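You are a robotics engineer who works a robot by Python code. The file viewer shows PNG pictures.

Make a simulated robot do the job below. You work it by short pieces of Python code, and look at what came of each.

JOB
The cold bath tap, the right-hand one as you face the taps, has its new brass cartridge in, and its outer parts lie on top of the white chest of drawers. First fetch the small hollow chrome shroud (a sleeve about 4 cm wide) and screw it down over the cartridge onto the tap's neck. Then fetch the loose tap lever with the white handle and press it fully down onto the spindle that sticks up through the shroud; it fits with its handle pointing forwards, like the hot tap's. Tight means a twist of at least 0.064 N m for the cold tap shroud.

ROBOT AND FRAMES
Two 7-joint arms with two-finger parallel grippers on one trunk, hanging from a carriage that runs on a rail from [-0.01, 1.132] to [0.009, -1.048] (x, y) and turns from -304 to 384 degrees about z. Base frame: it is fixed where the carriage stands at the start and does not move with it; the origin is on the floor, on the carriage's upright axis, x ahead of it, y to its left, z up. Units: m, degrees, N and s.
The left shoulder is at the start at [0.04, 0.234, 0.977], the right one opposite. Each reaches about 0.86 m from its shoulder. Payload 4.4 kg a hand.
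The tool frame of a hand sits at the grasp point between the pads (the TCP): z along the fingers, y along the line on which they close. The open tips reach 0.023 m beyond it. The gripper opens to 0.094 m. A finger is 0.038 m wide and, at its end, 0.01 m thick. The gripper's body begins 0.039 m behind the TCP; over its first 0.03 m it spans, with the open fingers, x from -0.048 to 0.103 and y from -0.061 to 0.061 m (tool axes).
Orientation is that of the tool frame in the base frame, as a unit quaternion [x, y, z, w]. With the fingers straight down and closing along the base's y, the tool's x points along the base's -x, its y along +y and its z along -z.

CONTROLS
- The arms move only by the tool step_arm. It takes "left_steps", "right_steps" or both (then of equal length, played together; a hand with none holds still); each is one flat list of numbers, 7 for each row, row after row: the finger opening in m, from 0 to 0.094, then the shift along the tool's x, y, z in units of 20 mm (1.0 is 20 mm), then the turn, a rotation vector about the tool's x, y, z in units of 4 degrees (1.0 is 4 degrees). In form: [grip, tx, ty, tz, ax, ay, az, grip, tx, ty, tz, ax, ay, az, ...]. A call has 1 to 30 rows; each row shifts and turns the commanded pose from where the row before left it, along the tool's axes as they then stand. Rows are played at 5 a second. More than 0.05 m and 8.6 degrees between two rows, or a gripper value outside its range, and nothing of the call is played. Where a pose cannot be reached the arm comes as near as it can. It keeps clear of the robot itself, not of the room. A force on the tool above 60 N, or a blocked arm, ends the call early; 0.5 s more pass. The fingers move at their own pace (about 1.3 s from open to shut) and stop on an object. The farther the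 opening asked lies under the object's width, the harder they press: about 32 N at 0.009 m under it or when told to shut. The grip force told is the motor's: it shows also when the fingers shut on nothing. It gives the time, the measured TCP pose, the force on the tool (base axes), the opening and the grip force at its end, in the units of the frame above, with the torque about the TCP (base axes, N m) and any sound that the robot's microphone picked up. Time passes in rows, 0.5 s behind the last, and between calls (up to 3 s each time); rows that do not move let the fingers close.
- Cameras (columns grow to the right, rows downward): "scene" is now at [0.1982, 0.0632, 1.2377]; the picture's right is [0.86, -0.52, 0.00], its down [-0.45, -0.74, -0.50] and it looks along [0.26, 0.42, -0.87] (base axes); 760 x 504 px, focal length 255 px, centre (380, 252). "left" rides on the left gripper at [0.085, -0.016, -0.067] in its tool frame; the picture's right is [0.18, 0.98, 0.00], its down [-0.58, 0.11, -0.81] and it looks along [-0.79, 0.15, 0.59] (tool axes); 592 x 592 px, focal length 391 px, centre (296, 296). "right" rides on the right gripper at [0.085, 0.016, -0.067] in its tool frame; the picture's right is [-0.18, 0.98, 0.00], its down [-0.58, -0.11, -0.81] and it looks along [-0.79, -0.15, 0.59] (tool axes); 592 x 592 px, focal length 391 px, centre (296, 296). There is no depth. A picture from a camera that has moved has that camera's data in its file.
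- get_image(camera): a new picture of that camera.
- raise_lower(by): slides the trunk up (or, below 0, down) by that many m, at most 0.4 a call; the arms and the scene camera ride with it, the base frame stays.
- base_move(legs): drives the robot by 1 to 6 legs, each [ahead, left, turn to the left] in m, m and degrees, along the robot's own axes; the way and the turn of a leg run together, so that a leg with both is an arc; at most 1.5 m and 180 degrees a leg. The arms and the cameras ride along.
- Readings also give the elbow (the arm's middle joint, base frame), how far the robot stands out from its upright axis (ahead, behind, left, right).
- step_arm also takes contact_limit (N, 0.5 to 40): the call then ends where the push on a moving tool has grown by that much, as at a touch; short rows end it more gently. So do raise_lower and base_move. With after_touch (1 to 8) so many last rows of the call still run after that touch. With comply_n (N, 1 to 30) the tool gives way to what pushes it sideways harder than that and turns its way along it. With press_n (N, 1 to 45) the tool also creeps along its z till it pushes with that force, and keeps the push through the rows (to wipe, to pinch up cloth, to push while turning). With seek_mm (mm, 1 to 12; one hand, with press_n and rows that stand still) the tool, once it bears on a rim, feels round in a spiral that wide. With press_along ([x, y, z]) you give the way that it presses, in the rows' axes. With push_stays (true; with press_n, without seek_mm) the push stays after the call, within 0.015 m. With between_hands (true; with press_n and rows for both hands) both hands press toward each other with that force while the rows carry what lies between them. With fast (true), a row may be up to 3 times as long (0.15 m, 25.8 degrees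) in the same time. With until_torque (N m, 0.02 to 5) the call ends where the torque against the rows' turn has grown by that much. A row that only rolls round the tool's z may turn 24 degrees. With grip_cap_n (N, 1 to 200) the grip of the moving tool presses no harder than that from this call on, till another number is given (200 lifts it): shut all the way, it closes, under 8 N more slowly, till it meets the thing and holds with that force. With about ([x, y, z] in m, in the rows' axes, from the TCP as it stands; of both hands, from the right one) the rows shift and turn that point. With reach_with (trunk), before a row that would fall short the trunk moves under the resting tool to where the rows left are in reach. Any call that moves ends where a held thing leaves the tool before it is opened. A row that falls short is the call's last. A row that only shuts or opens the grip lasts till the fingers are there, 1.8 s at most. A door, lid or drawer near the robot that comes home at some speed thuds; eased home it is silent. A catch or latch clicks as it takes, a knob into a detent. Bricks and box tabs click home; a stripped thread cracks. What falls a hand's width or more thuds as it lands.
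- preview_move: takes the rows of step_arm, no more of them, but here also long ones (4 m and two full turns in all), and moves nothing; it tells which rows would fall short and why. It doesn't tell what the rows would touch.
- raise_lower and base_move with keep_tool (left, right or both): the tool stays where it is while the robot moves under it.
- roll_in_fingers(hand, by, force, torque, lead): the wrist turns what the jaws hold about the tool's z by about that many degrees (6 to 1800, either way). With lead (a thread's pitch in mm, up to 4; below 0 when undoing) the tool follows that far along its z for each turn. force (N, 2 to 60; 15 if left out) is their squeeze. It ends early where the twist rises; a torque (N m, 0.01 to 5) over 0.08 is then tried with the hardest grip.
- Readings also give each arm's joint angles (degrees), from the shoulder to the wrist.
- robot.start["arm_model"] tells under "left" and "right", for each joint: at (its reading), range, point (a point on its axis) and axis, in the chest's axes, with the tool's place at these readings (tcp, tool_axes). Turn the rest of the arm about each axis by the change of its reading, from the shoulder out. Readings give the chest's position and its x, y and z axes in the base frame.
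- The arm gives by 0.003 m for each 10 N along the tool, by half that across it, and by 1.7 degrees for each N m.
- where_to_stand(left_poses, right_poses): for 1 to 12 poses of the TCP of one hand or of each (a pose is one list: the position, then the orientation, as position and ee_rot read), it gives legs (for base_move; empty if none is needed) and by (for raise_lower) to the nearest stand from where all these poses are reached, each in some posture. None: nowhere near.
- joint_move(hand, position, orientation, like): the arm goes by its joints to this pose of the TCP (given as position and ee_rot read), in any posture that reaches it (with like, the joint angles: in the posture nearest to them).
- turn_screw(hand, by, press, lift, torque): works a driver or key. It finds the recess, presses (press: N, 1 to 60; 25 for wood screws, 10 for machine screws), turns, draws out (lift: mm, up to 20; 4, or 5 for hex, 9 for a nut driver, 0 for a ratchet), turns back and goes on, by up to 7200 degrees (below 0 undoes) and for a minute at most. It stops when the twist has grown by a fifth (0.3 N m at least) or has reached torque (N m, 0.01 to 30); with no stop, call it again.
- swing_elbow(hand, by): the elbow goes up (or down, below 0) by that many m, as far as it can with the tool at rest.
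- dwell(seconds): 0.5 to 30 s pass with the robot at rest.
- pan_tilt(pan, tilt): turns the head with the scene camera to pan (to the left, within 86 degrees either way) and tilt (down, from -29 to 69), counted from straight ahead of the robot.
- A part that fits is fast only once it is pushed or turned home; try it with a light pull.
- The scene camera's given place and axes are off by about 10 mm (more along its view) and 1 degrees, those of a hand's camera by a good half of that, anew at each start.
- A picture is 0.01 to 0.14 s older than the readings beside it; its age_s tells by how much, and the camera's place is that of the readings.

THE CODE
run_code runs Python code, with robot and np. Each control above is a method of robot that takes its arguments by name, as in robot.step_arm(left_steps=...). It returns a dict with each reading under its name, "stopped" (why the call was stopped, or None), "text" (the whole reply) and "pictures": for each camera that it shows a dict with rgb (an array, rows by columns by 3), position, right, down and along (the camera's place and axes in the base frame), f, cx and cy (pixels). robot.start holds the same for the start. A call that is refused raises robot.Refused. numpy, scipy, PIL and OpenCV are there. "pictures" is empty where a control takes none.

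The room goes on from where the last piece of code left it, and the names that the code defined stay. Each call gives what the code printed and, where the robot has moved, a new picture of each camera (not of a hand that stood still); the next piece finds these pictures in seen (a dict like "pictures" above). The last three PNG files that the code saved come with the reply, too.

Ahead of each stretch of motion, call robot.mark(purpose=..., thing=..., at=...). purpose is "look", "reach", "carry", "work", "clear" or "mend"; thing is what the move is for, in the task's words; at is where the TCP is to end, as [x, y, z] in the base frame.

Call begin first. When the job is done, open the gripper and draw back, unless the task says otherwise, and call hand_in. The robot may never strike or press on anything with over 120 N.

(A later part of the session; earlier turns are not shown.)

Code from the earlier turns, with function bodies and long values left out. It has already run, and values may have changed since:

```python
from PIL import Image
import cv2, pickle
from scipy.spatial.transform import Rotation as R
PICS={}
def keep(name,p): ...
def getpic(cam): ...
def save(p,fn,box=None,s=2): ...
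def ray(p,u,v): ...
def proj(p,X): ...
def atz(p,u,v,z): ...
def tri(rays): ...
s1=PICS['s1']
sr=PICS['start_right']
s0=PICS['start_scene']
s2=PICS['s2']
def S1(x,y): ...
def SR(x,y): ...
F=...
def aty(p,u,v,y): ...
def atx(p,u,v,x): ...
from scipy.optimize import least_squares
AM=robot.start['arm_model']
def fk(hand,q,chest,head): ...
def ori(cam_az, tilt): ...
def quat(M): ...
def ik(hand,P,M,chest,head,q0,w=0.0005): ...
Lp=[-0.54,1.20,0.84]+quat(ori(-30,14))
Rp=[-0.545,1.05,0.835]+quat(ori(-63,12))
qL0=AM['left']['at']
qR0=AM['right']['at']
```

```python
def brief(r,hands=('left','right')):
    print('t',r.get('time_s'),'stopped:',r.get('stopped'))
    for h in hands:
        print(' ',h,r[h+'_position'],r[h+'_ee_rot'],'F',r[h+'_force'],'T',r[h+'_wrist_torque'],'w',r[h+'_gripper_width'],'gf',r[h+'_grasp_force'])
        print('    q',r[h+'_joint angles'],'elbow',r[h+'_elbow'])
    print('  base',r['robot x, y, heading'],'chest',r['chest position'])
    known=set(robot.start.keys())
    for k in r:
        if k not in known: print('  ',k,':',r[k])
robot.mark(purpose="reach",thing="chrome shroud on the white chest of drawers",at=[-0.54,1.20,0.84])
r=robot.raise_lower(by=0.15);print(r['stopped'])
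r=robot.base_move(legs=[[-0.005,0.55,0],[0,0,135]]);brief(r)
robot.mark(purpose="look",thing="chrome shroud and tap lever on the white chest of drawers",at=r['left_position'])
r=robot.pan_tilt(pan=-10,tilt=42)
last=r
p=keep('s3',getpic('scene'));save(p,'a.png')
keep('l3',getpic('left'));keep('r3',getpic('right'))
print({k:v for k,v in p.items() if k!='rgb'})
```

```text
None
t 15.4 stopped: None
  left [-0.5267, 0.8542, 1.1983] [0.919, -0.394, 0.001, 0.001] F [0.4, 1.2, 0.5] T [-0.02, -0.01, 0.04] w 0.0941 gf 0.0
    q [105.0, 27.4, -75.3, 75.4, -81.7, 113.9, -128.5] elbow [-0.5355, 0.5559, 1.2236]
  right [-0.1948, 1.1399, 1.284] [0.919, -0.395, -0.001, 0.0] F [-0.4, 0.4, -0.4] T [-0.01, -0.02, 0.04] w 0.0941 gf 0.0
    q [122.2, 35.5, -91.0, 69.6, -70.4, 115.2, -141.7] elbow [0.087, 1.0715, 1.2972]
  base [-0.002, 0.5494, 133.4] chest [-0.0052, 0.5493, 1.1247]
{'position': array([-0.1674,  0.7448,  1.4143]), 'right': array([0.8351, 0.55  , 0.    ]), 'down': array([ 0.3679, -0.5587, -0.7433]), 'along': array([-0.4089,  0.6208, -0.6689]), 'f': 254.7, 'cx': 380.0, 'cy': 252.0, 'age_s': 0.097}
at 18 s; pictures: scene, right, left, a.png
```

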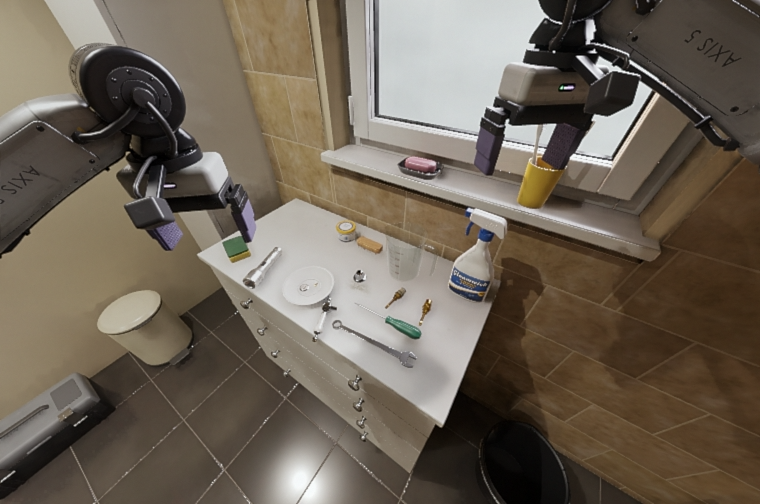

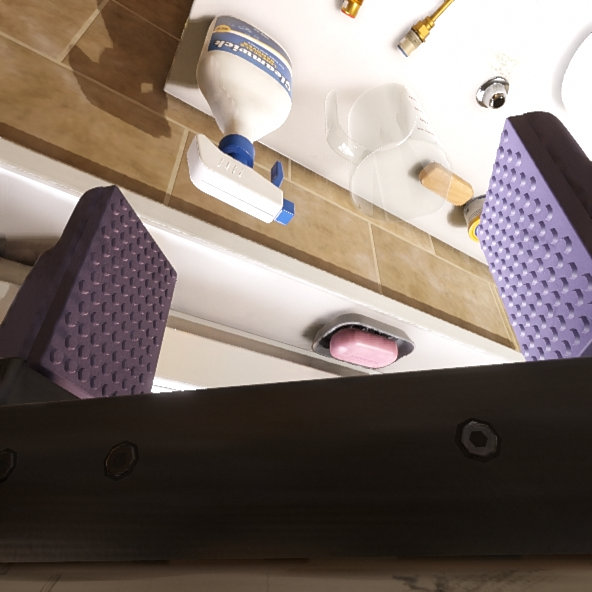

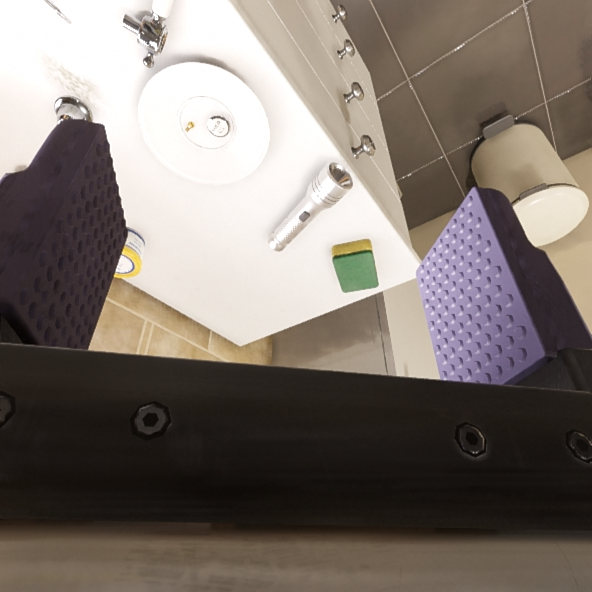

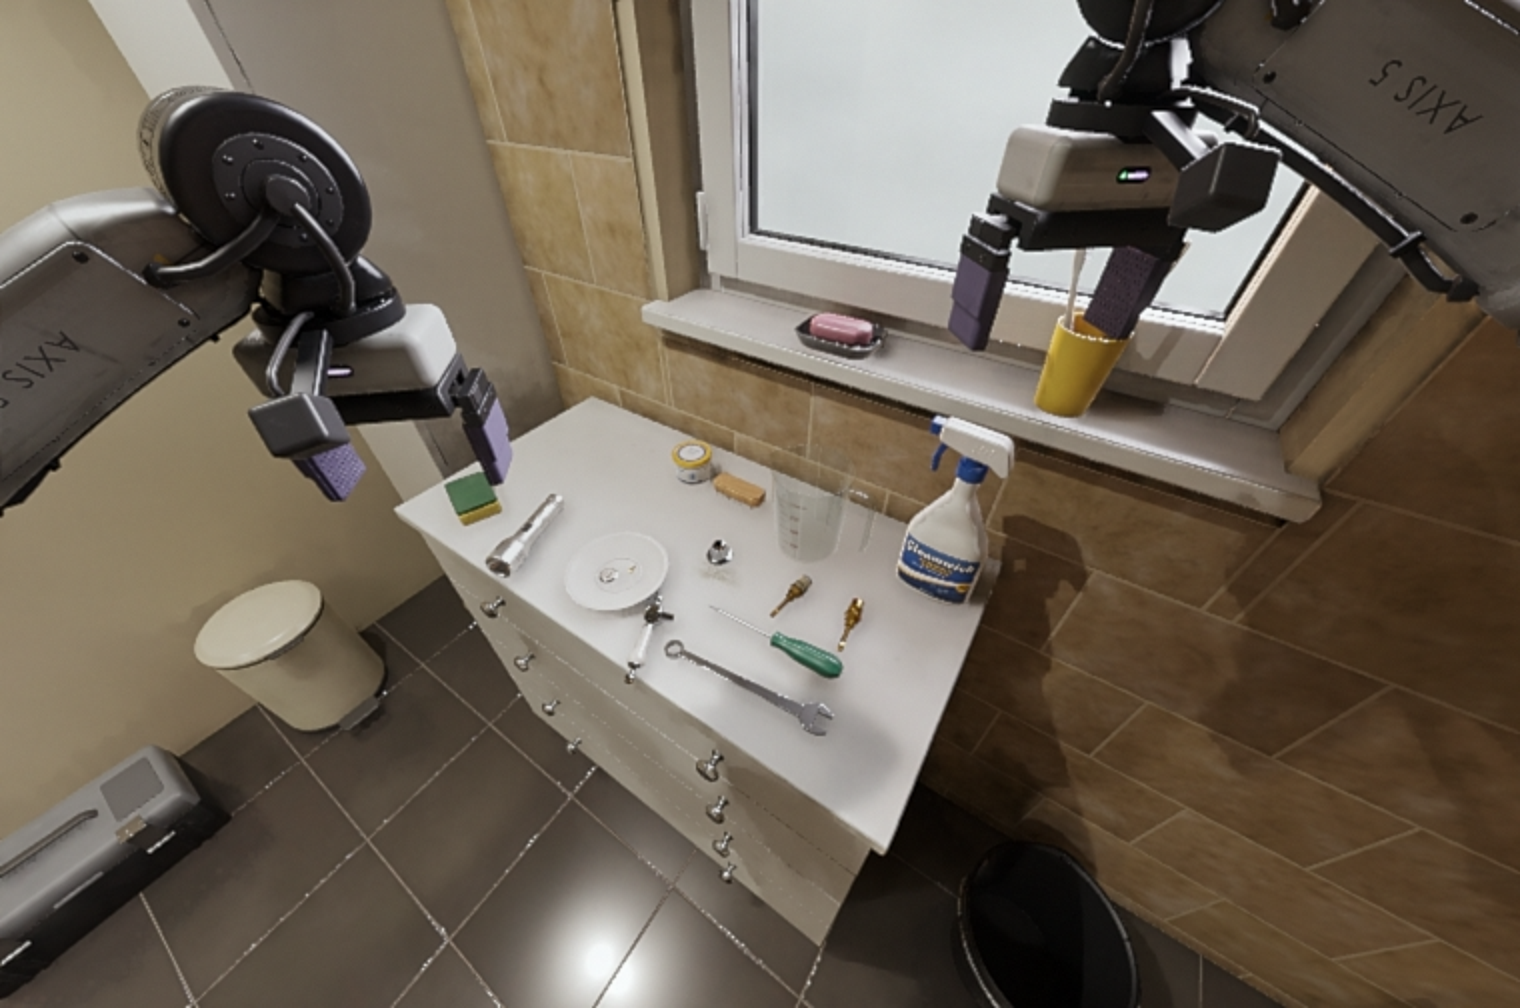

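```python
s3=PICS['s3'];l3=PICS['l3'];r3=PICS['r3']
save(s3,'a.png',(275,255,385,350),11)
save(l3,'b.png',(30,0,250,150),6)
save(r3,'c.png',(450,50,540,130),10)
```

```text
at 18 s; pictures: a.png, b.png, c.png
```

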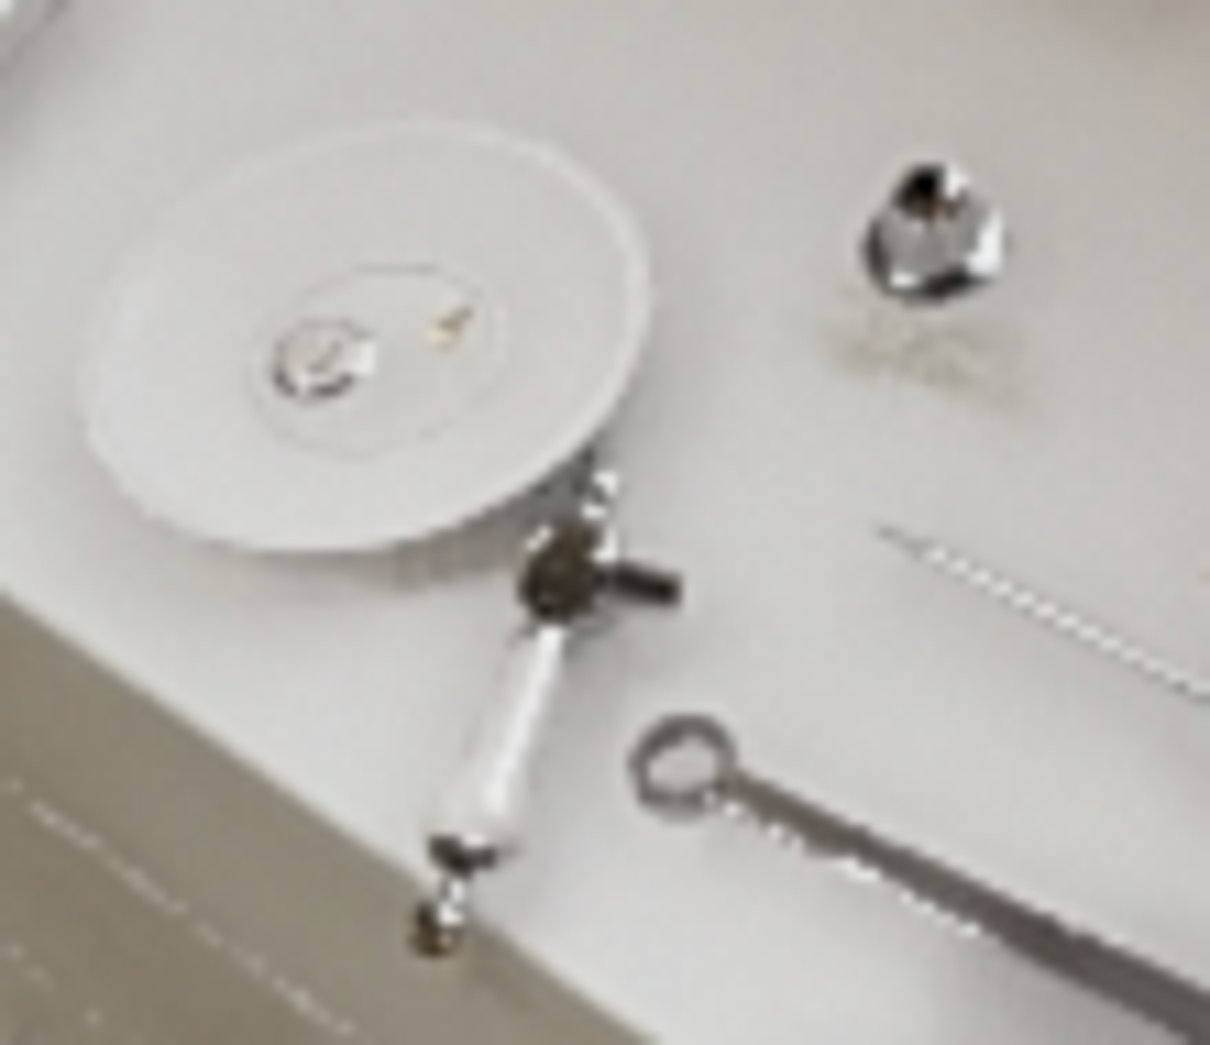

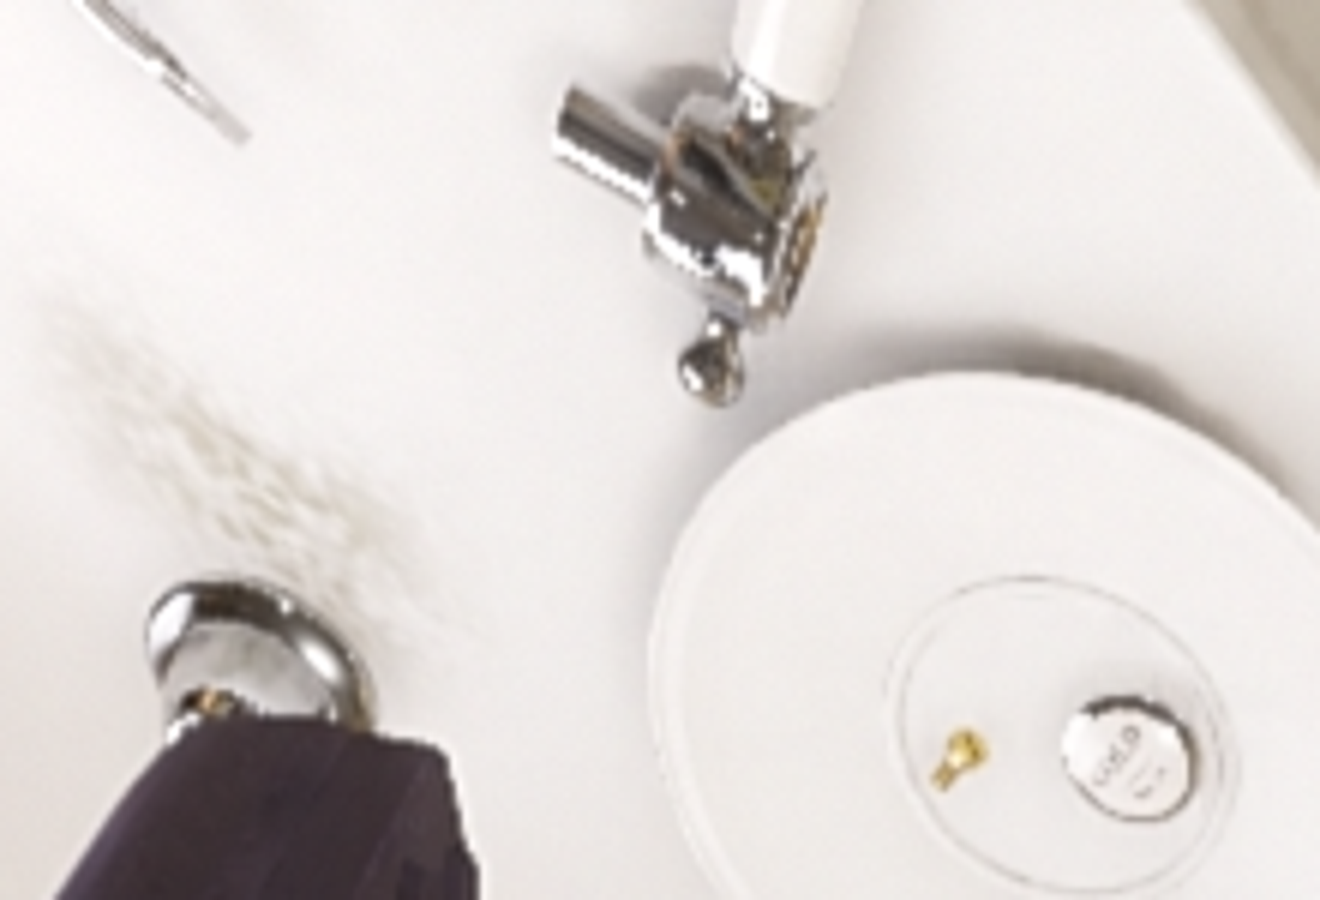

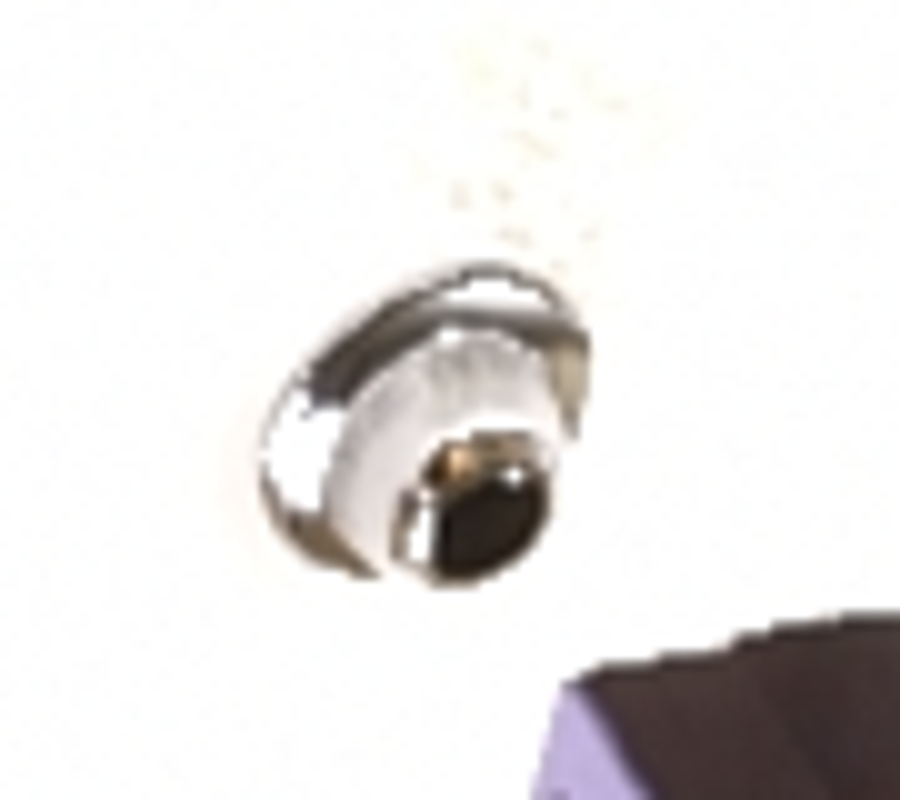

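```python
def S3(x,y): return ray(s3,275+x/11,255+y/11)
def L3(x,y): return ray(l3,30+x/6,y/6)
def R3(x,y): return ray(r3,450+x/10,50+y/10)
def S2(x,y): return ray(s2,100+x/7,170+y/7)
def T(n,*rs):
    X,e=tri(rs);print(n,X,np.round(e,4));return X
T('shroud top',S3(925,186),R3(487,528))
T('shroud base',S3(935,250),R3(425,425),L3(262,675))
T('driver tip',S3(880,527),L3(245,137))
T('tube end',S3(678,590),L3(567,122))
T('hub',S3(565,575),L3(735,210))
T('ball',S3(600,485),L3(711,372))
T('cap',S3(323,355),L3(1128,765))
T('screw',S3(450,325),L3(962,757))
T('handle ball',S3(436,930),S2(578,555))
T('FL',ray(s3,197,255.5),ray(l3,420,263),ray(s2,16,257))
T('BL',ray(s3,295.5,198.5),ray(l3,240,346),ray(s2,120,210))
T('BR',ray(s3,500,281),ray(r3,164,91),ray(s2,303,206.5))
T('FR',ray(s3,443,422),ray(s2,281.3,249))
T('sill L',ray(s3,321,153.5),ray(s2,141,156))
T('sill R',ray(s3,652,252),ray(s2,345,154.5))
T('soap',ray(s3,421,162),ray(r3,364,348),ray(s2,225,145.5))
T('spray nozzle',ray(s3,469,213),ray(r3,288,212))
def onz(rr,z): o,d=rr;return o+d*(z-o[2])/d[2]
for z in (0.825,0.835):
    print(z,'ball',onz(S3(436,930),z),'bulge',onz(S3(478,810),z),'hub',onz(S3(565,575),z))
_,_,pts,axs=fk('left',last['left_joint angles'],last['chest position'],133.4)
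X=T('knob',ray(s3,141,96),(pts[5],axs[5]));print(np.linalg.norm(X-pts[5]))
X=T('disc',ray(s3,131,88),(pts[5],axs[5]));print(np.linalg.norm(X-pts[5]))
im=cv2.resize(s3['rgb'][20:270,0:280].copy(),None,fx=4,fy=4,interpolation=cv2.INTER_CUBIC)
a=axs[5];b=np.array([0,0,1.]);c=np.cross(a,b)
for off,col in ((-0.03,(255,0,0)),(0.03,(0,255,0))):
    P=np.array([pts[5]+a*off+0.04*(b*np.cos(t)+c*np.sin(t)) for t in np.linspace(0,6.283,60)])
    uv=(proj(s3,P)-[0,20])*4
    cv2.polylines(im,[uv.astype(np.int32)],True,col,1)
Image.fromarray(im).save('a.png')
```

```text
shroud top [-0.5022  1.1446  0.8652] [0.0036 0.0036]
shroud base [-0.4994  1.1435  0.842 ] [0.0039 0.0029 0.0011]
driver tip [-0.4504  1.0526  0.8591] [0.0012 0.0012]
tube end [-0.4774  1.0099  0.8626] [0.0012 0.0012]
hub [-0.4986  0.9957  0.8693] [0.0009 0.0009]
ball [-0.5115  1.0208  0.8653] [0.002 0.002]
cap [-0.598   1.0139  0.8652] [0.0012 0.0012]
screw [-0.5806  1.0402  0.8614] [0.0019 0.0019]
handle ball [-0.4685  0.9218  0.8488] [0.0028 0.0028]
FL [-0.9995  0.9258  0.8383] [0.0109 0.0165 0.0077]
BL [-1.0093  1.3589  0.8431] [0.0047 0.004  0.0007]
BR [-0.1428  1.3779  0.8305] [0.0041 0.0021 0.0023]
FR [-0.1418  0.9411  0.8245] [0.0041 0.0041]
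sill L [-0.793   1.3434  1.0919] [0.0022 0.0022]
sill R [0.0863 1.3673 1.0768] [0.0085 0.0085]
soap [-0.4441  1.376   1.1266] [0.0069 0.0048 0.0033]
spray nozzle [-0.2675  1.2664  1.0917] [0.0007 0.0007]
0.825 ball [-0.4841  0.9282  0.825 ] bulge [-0.4975  0.9559  0.825 ] hub [-0.5258  1.0172  0.825 ]
0.835 ball [-0.4787  0.925   0.835 ] bulge [-0.4919  0.9524  0.835 ] hub [-0.5197  1.0126  0.835 ]
knob [-0.5253  0.8568  1.3595] [0.0012 0.0012]
0.0013409996953937988
disc [-0.5641  0.8632  1.3606] [0.0027 0.0027]
0.038926091915221714
at 18 s; pictures: a.png
```

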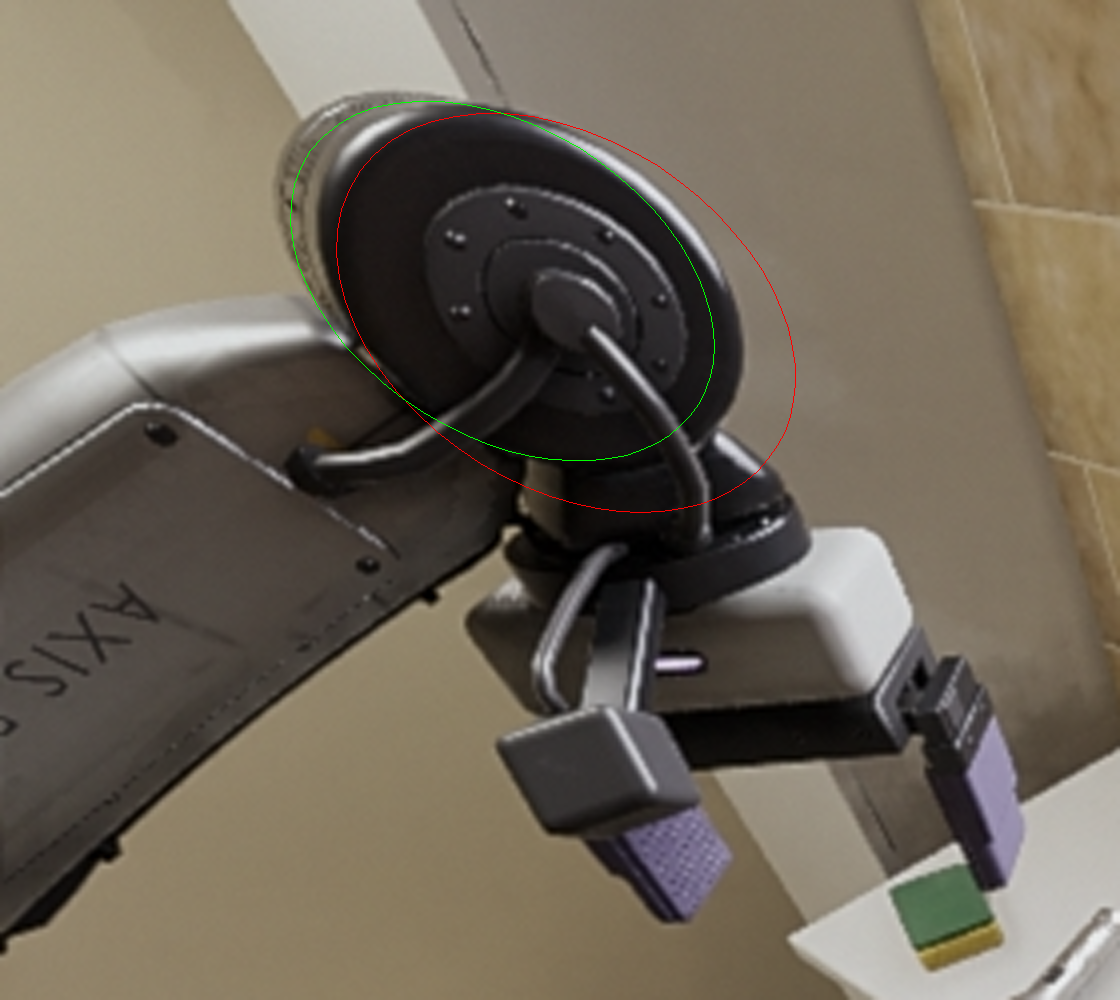

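```python
from scipy.spatial.transform import Slerp
from scipy.interpolate import CubicSpline, PchipInterpolator
def pose(r,h): return np.array(r[h+'_position']),R.from_quat(r[h+'_ee_rot']).as_matrix()
def rows_from(P0,M0,poses,grips):
    out=[];P,M=P0,M0
    if np.isscalar(grips): grips=[grips]*len(poses)
    for (p,m),g in zip(poses,grips):
        t=M.T@(p-P)/0.02;a=np.degrees(R.from_matrix(M.T@m).as_rotvec())/4
        out+=[float(g)]+t.tolist()+a.tolist();P,M=p,m
    return out
def prof(n,ramp=0.25):
    t=(np.arange(n)+0.5)/n
    v=np.minimum(1,np.minimum(t,1-t)/ramp+0.1) if ramp>0 else np.ones(n)
    return np.cumsum(v)/v.sum()
def bez(pts,s):
    pts=[np.array(p,float) for p in pts]
    while len(pts)>1: pts=[a*(1-s)+b*s for a,b in zip(pts[:-1],pts[1:])]
    return pts[0]
def path(P0,M0,P1,M1,n,via=(),ramp=0.25):
    rv=R.from_matrix(M1@M0.T).as_rotvec()
    return [(bez([P0,*via,P1],s),R.from_rotvec(rv*s).as_matrix()@M0) for s in prof(n,ramp)]
def plan(h,P1,M1,n,g,via=(),ramp=0.25,r=None):
    P0,M0=pose(r or last,h)
    if M1 is None: M1=M0
    return rows_from(P0,M0,path(P0,M0,np.array(P1,float),M1,n,via,ramp),g)
def rmax(rows):
    a=np.array(rows).reshape(-1,7);return round(np.linalg.norm(a[:,1:4],axis=1).max()*0.02,4),round(np.linalg.norm(a[:,4:],axis=1).max()*4,2)
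T('jug base',ray(s3,404,267),ray(r3,381,118))
for uv in [(350,182),(400,217),(450,170),(405,140)]: print('jug rim',atz(r3,*uv,0.97))
for h,p in (('left',l3),('right',r3)):
    P,M=pose(last,h)
    print(h,[proj(p,P+M@np.array([x,y,0.023])).round(1) for y in (-0.047,0.047) for x in (0.019,-0.019)])
Ls=plan('left',[-0.47,0.96,1.03],ori(313,15),18,0.07)
Rs=plan('right',[-0.25,0.96,1.19],ori(200,0),18,0.06)
print(rmax(Ls),rmax(Rs))
print(robot.preview_move(left_steps=Ls,right_steps=Rs)['text'])
q=last['right_joint angles']
for P,M,c,h in [([-0.25,0.96,1.19],ori(200,0),[0,0.55,1.125],133),([-0.485,0.95,0.88],ori(108,-25),[0,0.7,1.125],133),([0.5,-0.15,1.0],R.from_euler('x',45,degrees=True).as_matrix()@ori(0,-25),[0,0,1.125],0),([0.60,-0.35,0.76],R.from_euler('x',90,degrees=True).as_matrix()@ori(0,-25),[0,-0.3,1.0],0)]:
    q,e1,e2=ik('right',np.array(P),M,c,h,q);print(q.round(0),e1,e2,fk('right',q,c,h)[2][3])
```

```text
jug base [-0.4022  1.2446  0.8531] [0.0076 0.0076]
jug rim [-0.3595  1.2801  0.97  ]
jug rim [-0.4482  1.2877  0.97  ]
jug rim [-0.4447  1.2053  0.97  ]
jug rim [-0.3742  1.2062  0.97  ]
left [array([132.6, 145.3]), array([149.7, 246.3]), array([470.1, 198.8]), array([414.7, 278.9])]
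right [array([125.4, 200.4]), array([180.6, 281.2]), array([467.7, 146.4]), array([448.9, 248.7])]
(np.float64(0.0144), np.float64(1.06)) (np.float64(0.0147), np.float64(7.91))
every row is in reach
[ 136.   25. -116.   99.  -50.   83.   -6.] 2.124363824060953e-06 0.000978305218742535 [0.0718 1.0151 1.3696]
[ 102.  -23. -125.   68.  -87.   68.  116.] 1.8945044636043402e-06 0.0011860963743120611 [-0.2057  1.0151  1.1796]
[ 112.   54. -121.  123. -102.   23.   87.] 1.6121353151561966e-06 0.0005478431135131453 [ 0.2705 -0.5216  1.2002]
[  80.   33. -116.   88. -110.  -32.  100.] 1.6906535238609237e-06 0.000800542948224697 [ 0.3612 -0.717   0.9316]
at 18 s; pictures: scene
```

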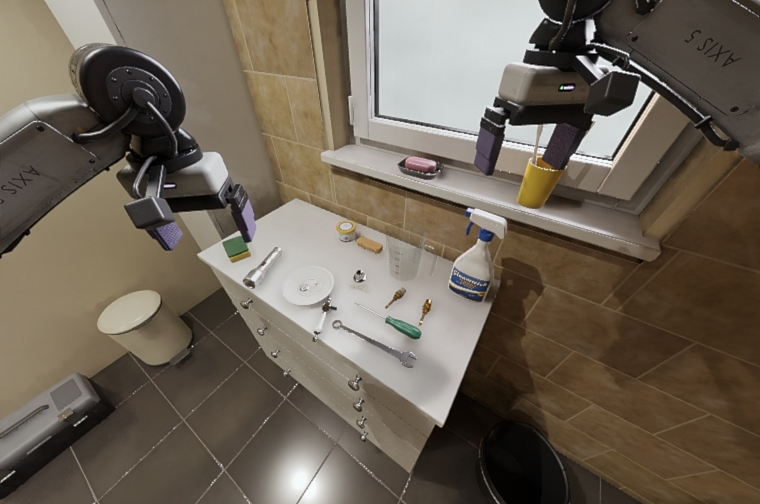

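```python
def step(**kw):
    global last
    r=robot.step_arm(**kw);last=r
    brief(r,[h for h in ('left','right') if h+'_steps' in kw]);return r
STATE={'l3':last,'r3':last,'s3':last,'start_left':robot.start,'start_right':robot.start}
def snap(name,cam):
    r=robot.get_image(camera=cam);p=r['pictures'][cam];PICS[name]=p
    STATE[name]=r if 'left_position' in r else last
    return p
robot.mark(purpose="reach",thing="chrome shroud",at=[-0.50,1.143,0.88])
Ls=plan('left',[-0.43,0.92,0.99],ori(306,15),17,0.07)
Rs=plan('right',[-0.18,0.98,1.19],ori(205,0),17,0.06)
print(rmax(Ls),rmax(Rs))
r=step(left_steps=Ls,right_steps=Rs)
l4=snap('l4','left');save(l4,'a.png',(100,0,500,260),3.5)
```

```text
(np.float64(0.0176), np.float64(1.25)) (np.float64(0.0137), np.float64(8.0))
t 21.3 stopped: None
  left [-0.4293, 0.9221, 0.9895] [0.883, -0.452, -0.116, -0.061] F [0.2, 0.5, -0.3] T [0.0, -0.01, -0.01] w 0.0701 gf 0.1
    q [94.9, 24.2, -93.1, 97.1, -99.4, 82.0, -113.9] elbow [-0.5373, 0.5889, 1.1531]
  right [-0.1802, 0.9793, 1.1886] [-0.216, 0.976, 0.001, 0.003] F [1.1, 0.3, 0.1] T [0.0, -0.02, 0.0] w 0.0599 gf 0.1
    q [140.7, 37.4, -117.4, 109.4, -51.5, 85.4, -11.1] elbow [0.1412, 1.0349, 1.3584]
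  base [-0.002, 0.5494, 133.4] chest [-0.0053, 0.5479, 1.1254]
   left joints allow a turn about the tool's z of : [60.0, -300.0]
   right joints allow a turn about the tool's z of : [200.0, -170.0]
at 21 s; pictures: scene, right, left, a.png
```

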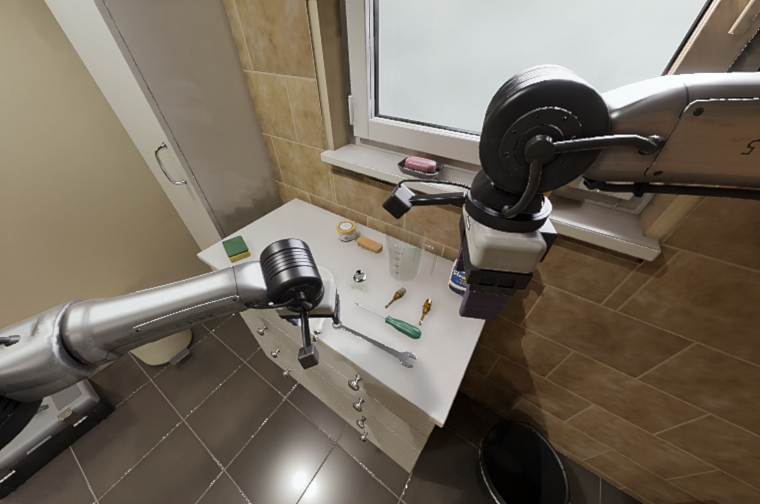

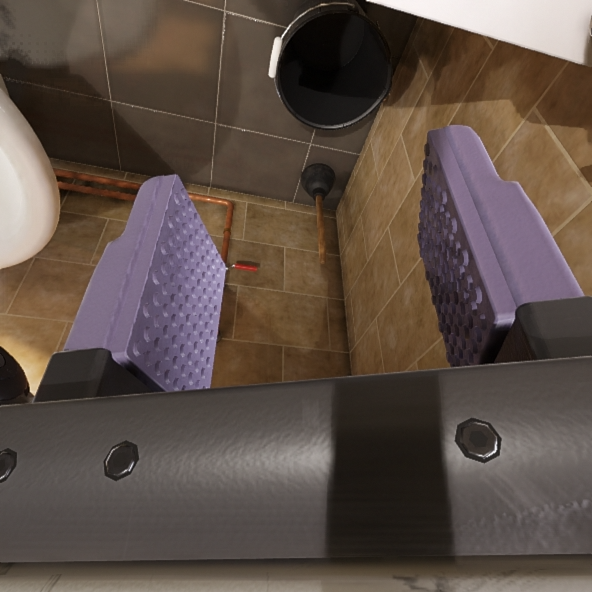

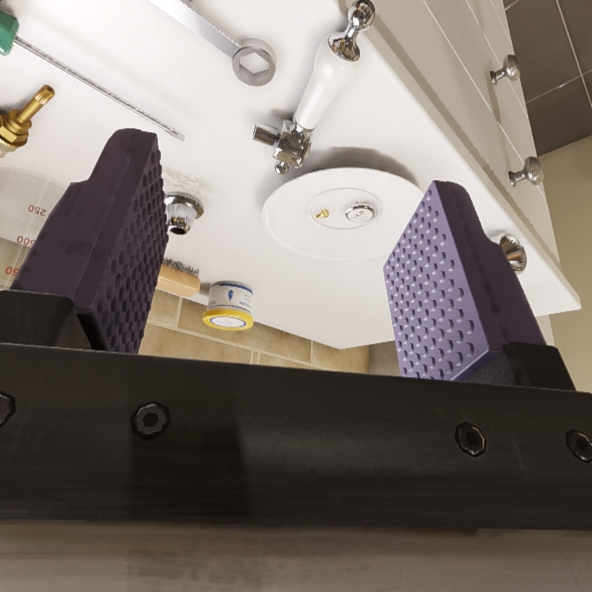

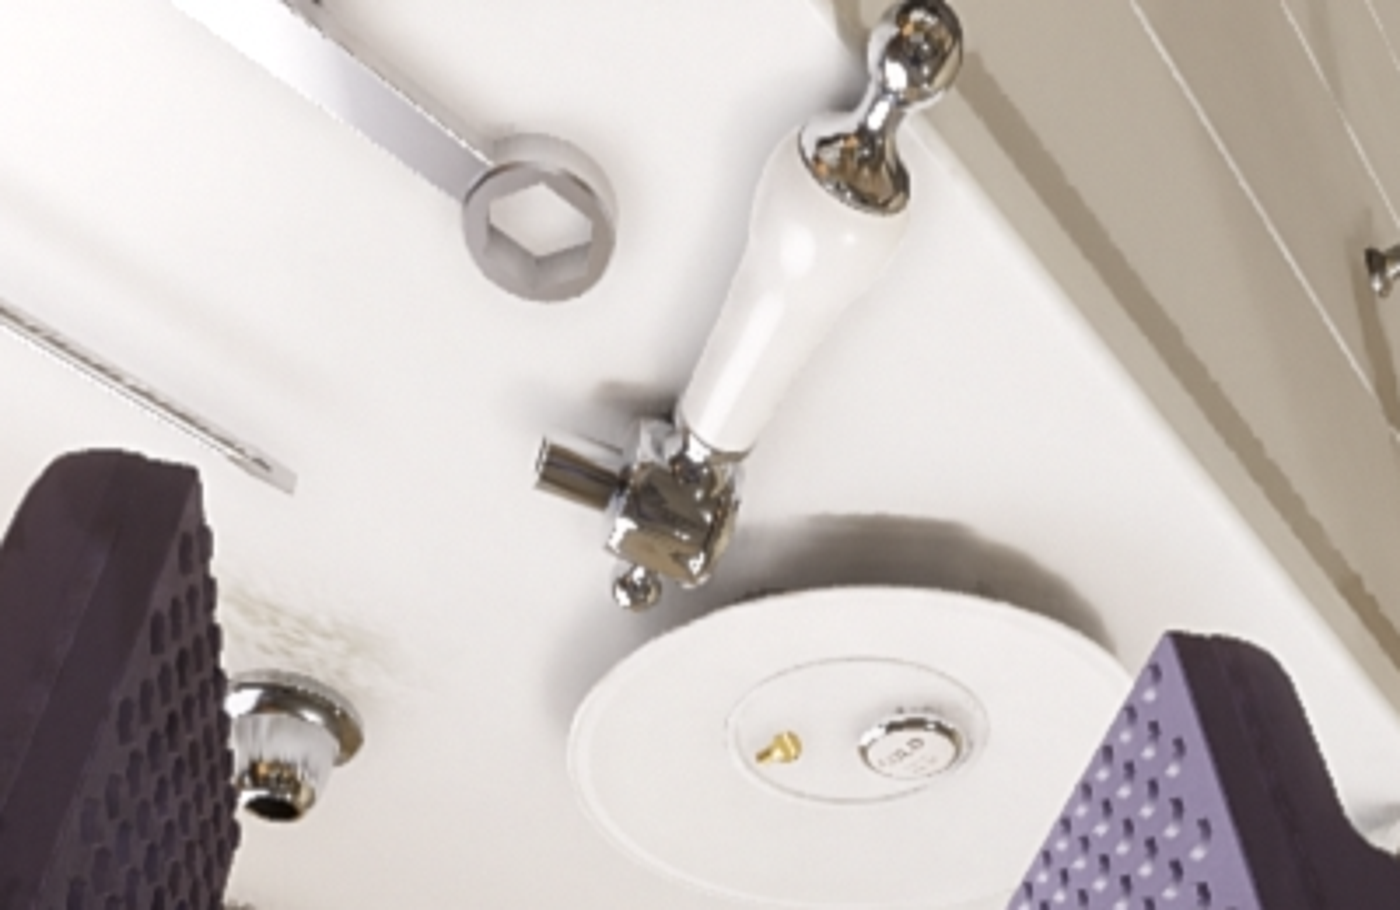

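```python
def rail_leg(dy,r=None):
    h=np.radians((r or last)['robot x, y, heading'][2]);d=np.array([-0.019/2.18*dy,dy])
    return [float(d@[np.cos(h),np.sin(h)]),float(d@[-np.sin(h),np.cos(h)]),0.0]
r4=snap('r4','right');s4=snap('s4','scene')
def L4(x,y): return ray(l4,100+x/3.5,y/3.5)
T('shroud top',S3(925,186),R3(487,528),L4(272,806))
T('driver tip',L3(245,137),L4(292,482))
T('tube end',L3(567,122),L4(543,462))
T('ball',L3(711,372),L4(637,588))
T('cap',L3(1128,765),L4(908,752))
robot.mark(purpose="reach",thing="chrome shroud",at=[-0.50,1.143,0.88])
last=robot.base_move(legs=[rail_leg(0.17),[0,0,9]]);brief(last)
l5=snap('l5','left');s5=snap('s5','scene')
r=step(left_steps=plan('left',[-0.49,1.13,0.925],ori(313,15),9,0.06))
l6=snap('l6','left');save(l6,'a.png',(150,0,450,260),4)
```

```text
shroud top [-0.5034  1.1467  0.8577] [0.0069 0.0018 0.0064]
driver tip [-0.4509  1.0663  0.8318] [0.0016 0.0016]
tube end [-0.4795  1.0212  0.8346] [0.0015 0.0015]
ball [-0.516   1.033   0.8353] [0.0016 0.0016]
cap [-0.6102  1.0291  0.8305] [0.0014 0.0014]
t 23.6 stopped: None
  left [-0.4825, 1.0174, 0.9907] [0.915, -0.382, -0.12, -0.051] F [0.0, -0.7, 0.2] T [0.01, 0.01, 0.0] w 0.0701 gf 0.1
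    q [94.9, 24.2, -93.1, 97.0, -99.3, 82.0, -113.9] elbow [-0.5348, 0.6724, 1.1547]
  right [-0.2466, 1.1128, 1.1894] [-0.293, 0.956, 0.001, 0.002] F [1.1, 0.3, -0.6] T [0.04, 0.03, -0.05] w 0.0599 gf 0.1
    q [140.7, 37.4, -117.4, 109.3, -51.5, 85.4, -11.2] elbow [0.063, 1.2156, 1.3582]
  base [-0.0088, 0.7175, 142.7] chest [-0.006, 0.7169, 1.1249]
t 25.7 stopped: None
  left [-0.4897, 1.1312, 0.9255] [0.91, -0.393, -0.121, -0.053] F [-0.7, -0.1, 0.4] T [0.02, -0.02, -0.04] w 0.06 gf 0.2
    q [88.4, 6.3, -95.0, 68.5, -101.9, 75.6, -124.8] elbow [-0.484, 0.7736, 1.1116]
  base [-0.0088, 0.7175, 142.7] chest [-0.0061, 0.7169, 1.1249]
   left joints allow a turn about the tool's z of : [40.0, -320.0]
at 26 s; pictures: scene, right, left, a.png
```

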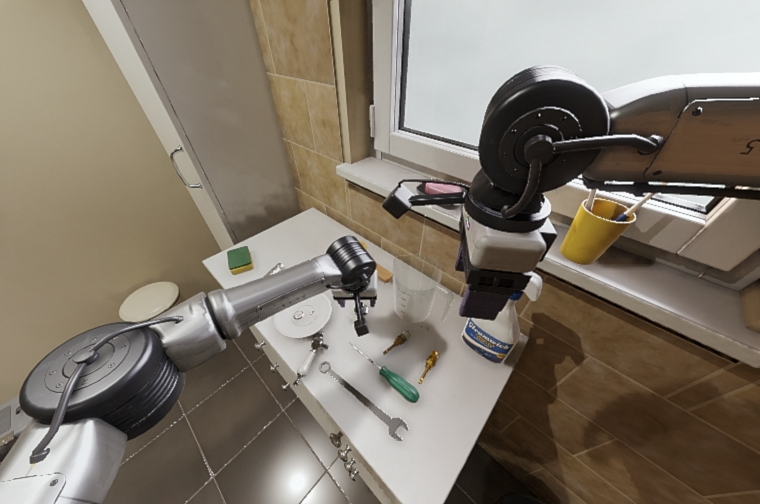

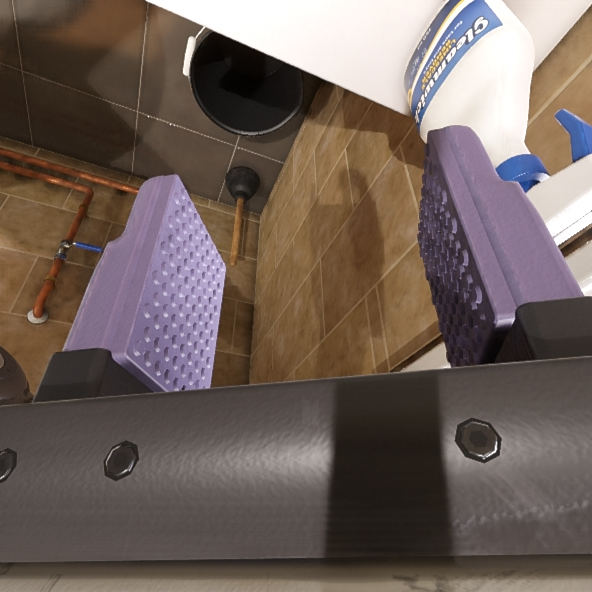

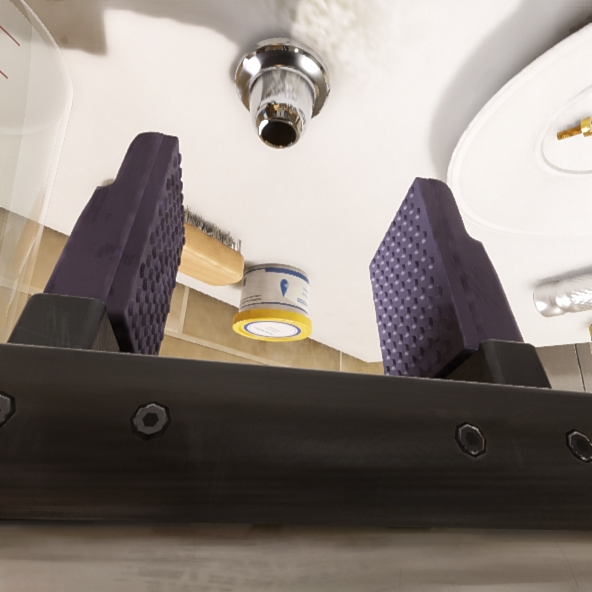

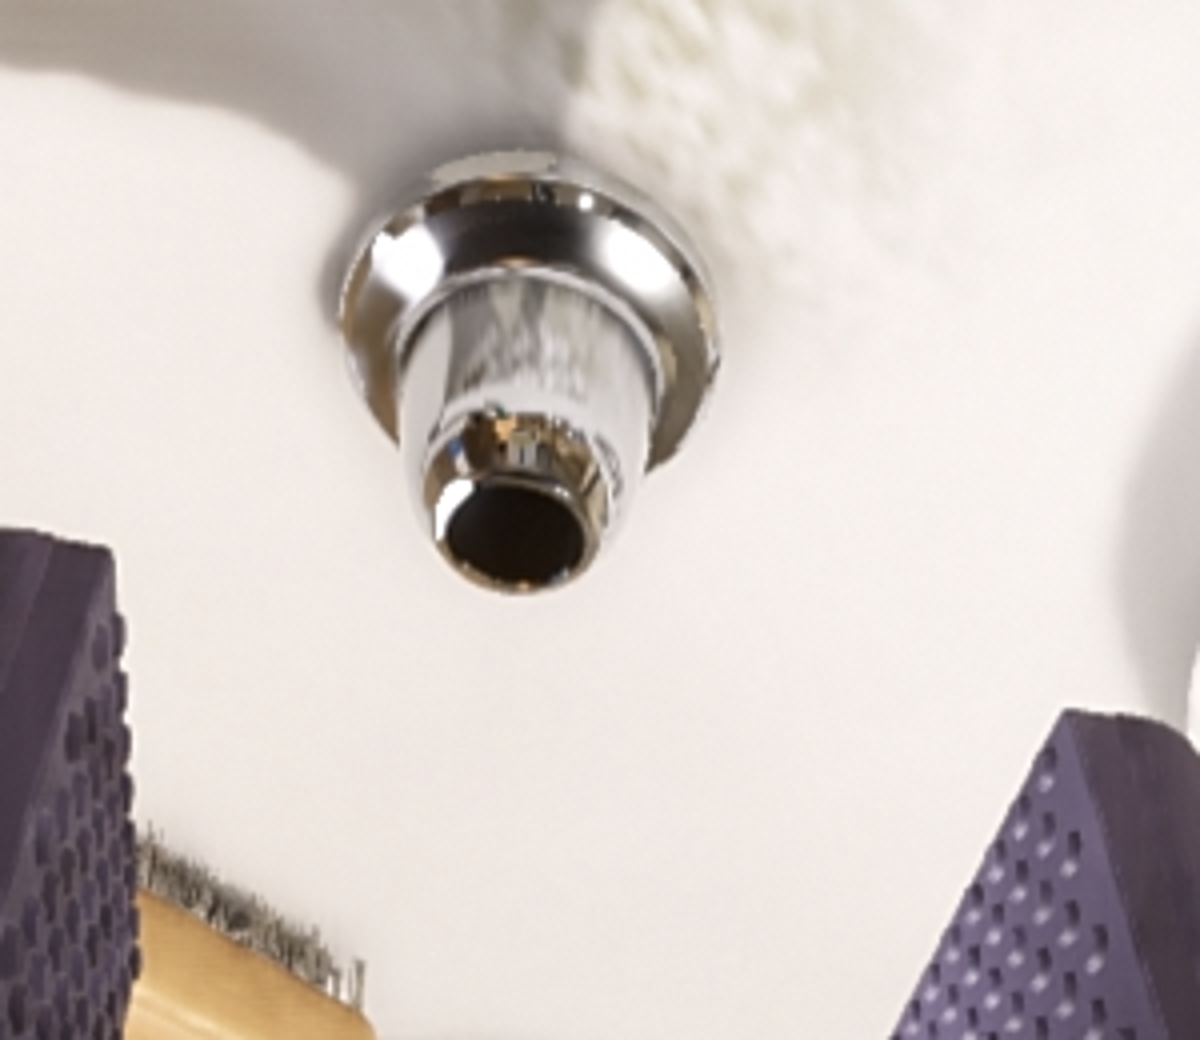

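```python
save(l5,'a.png',(0,0,592,400),2.5)
def sheet(items,fn,half=12,s=12,cols=4):
    tiles=[]
    for p,(u,v) in items:
        A=np.array([[s,0,-(u-0.5-half)*s-0.5],[0,s,-(v-0.5-half)*s-0.5]],float)
        t=cv2.warpAffine(p['rgb'],A,(2*half*s,2*half*s),flags=cv2.INTER_CUBIC)
        c=half*s
        cv2.drawMarker(t,(c,c),(255,0,0),cv2.MARKER_CROSS,14,1);cv2.rectangle(t,(0,0),(2*c-1,2*c-1),(0,0,0),1)
        cv2.putText(t,'%d: %.1f,%.1f'%(len(tiles),u,v),(3,14),cv2.FONT_HERSHEY_SIMPLEX,0.45,(0,160,0),1)
        tiles.append(t)
    while len(tiles)%cols: tiles.append(tiles[0]*0)
    Image.fromarray(np.vstack([np.hstack(tiles[i:i+cols]) for i in range(0,len(tiles),cols)])).save(fn)
FL={'l3':(0.0941,[(104,124),(128,233),(474,187),(416,272)]),'l4':(0.0701,[(157,133),(168,238),(434,181),(384,266)]),'l6':(0.060,[(178,137),(185,240),(416.5,177.5),(370,263)])}
sheet([(PICS[k],uv) for k,(w,l) in FL.items() for uv in l],'b.png')
FR={'r3':(0.0941,[(116,185),(177.5,274),(506.5,118),(477,232)]),'r4':(0.0599,[(177,175),(226,266),(428,130.5),(418,241)])}
sheet([(PICS[k],uv) for k,(w,l) in FR.items() for uv in l],'c.png')
```

```text
at 26 s; pictures: a.png, b.png, c.png
```

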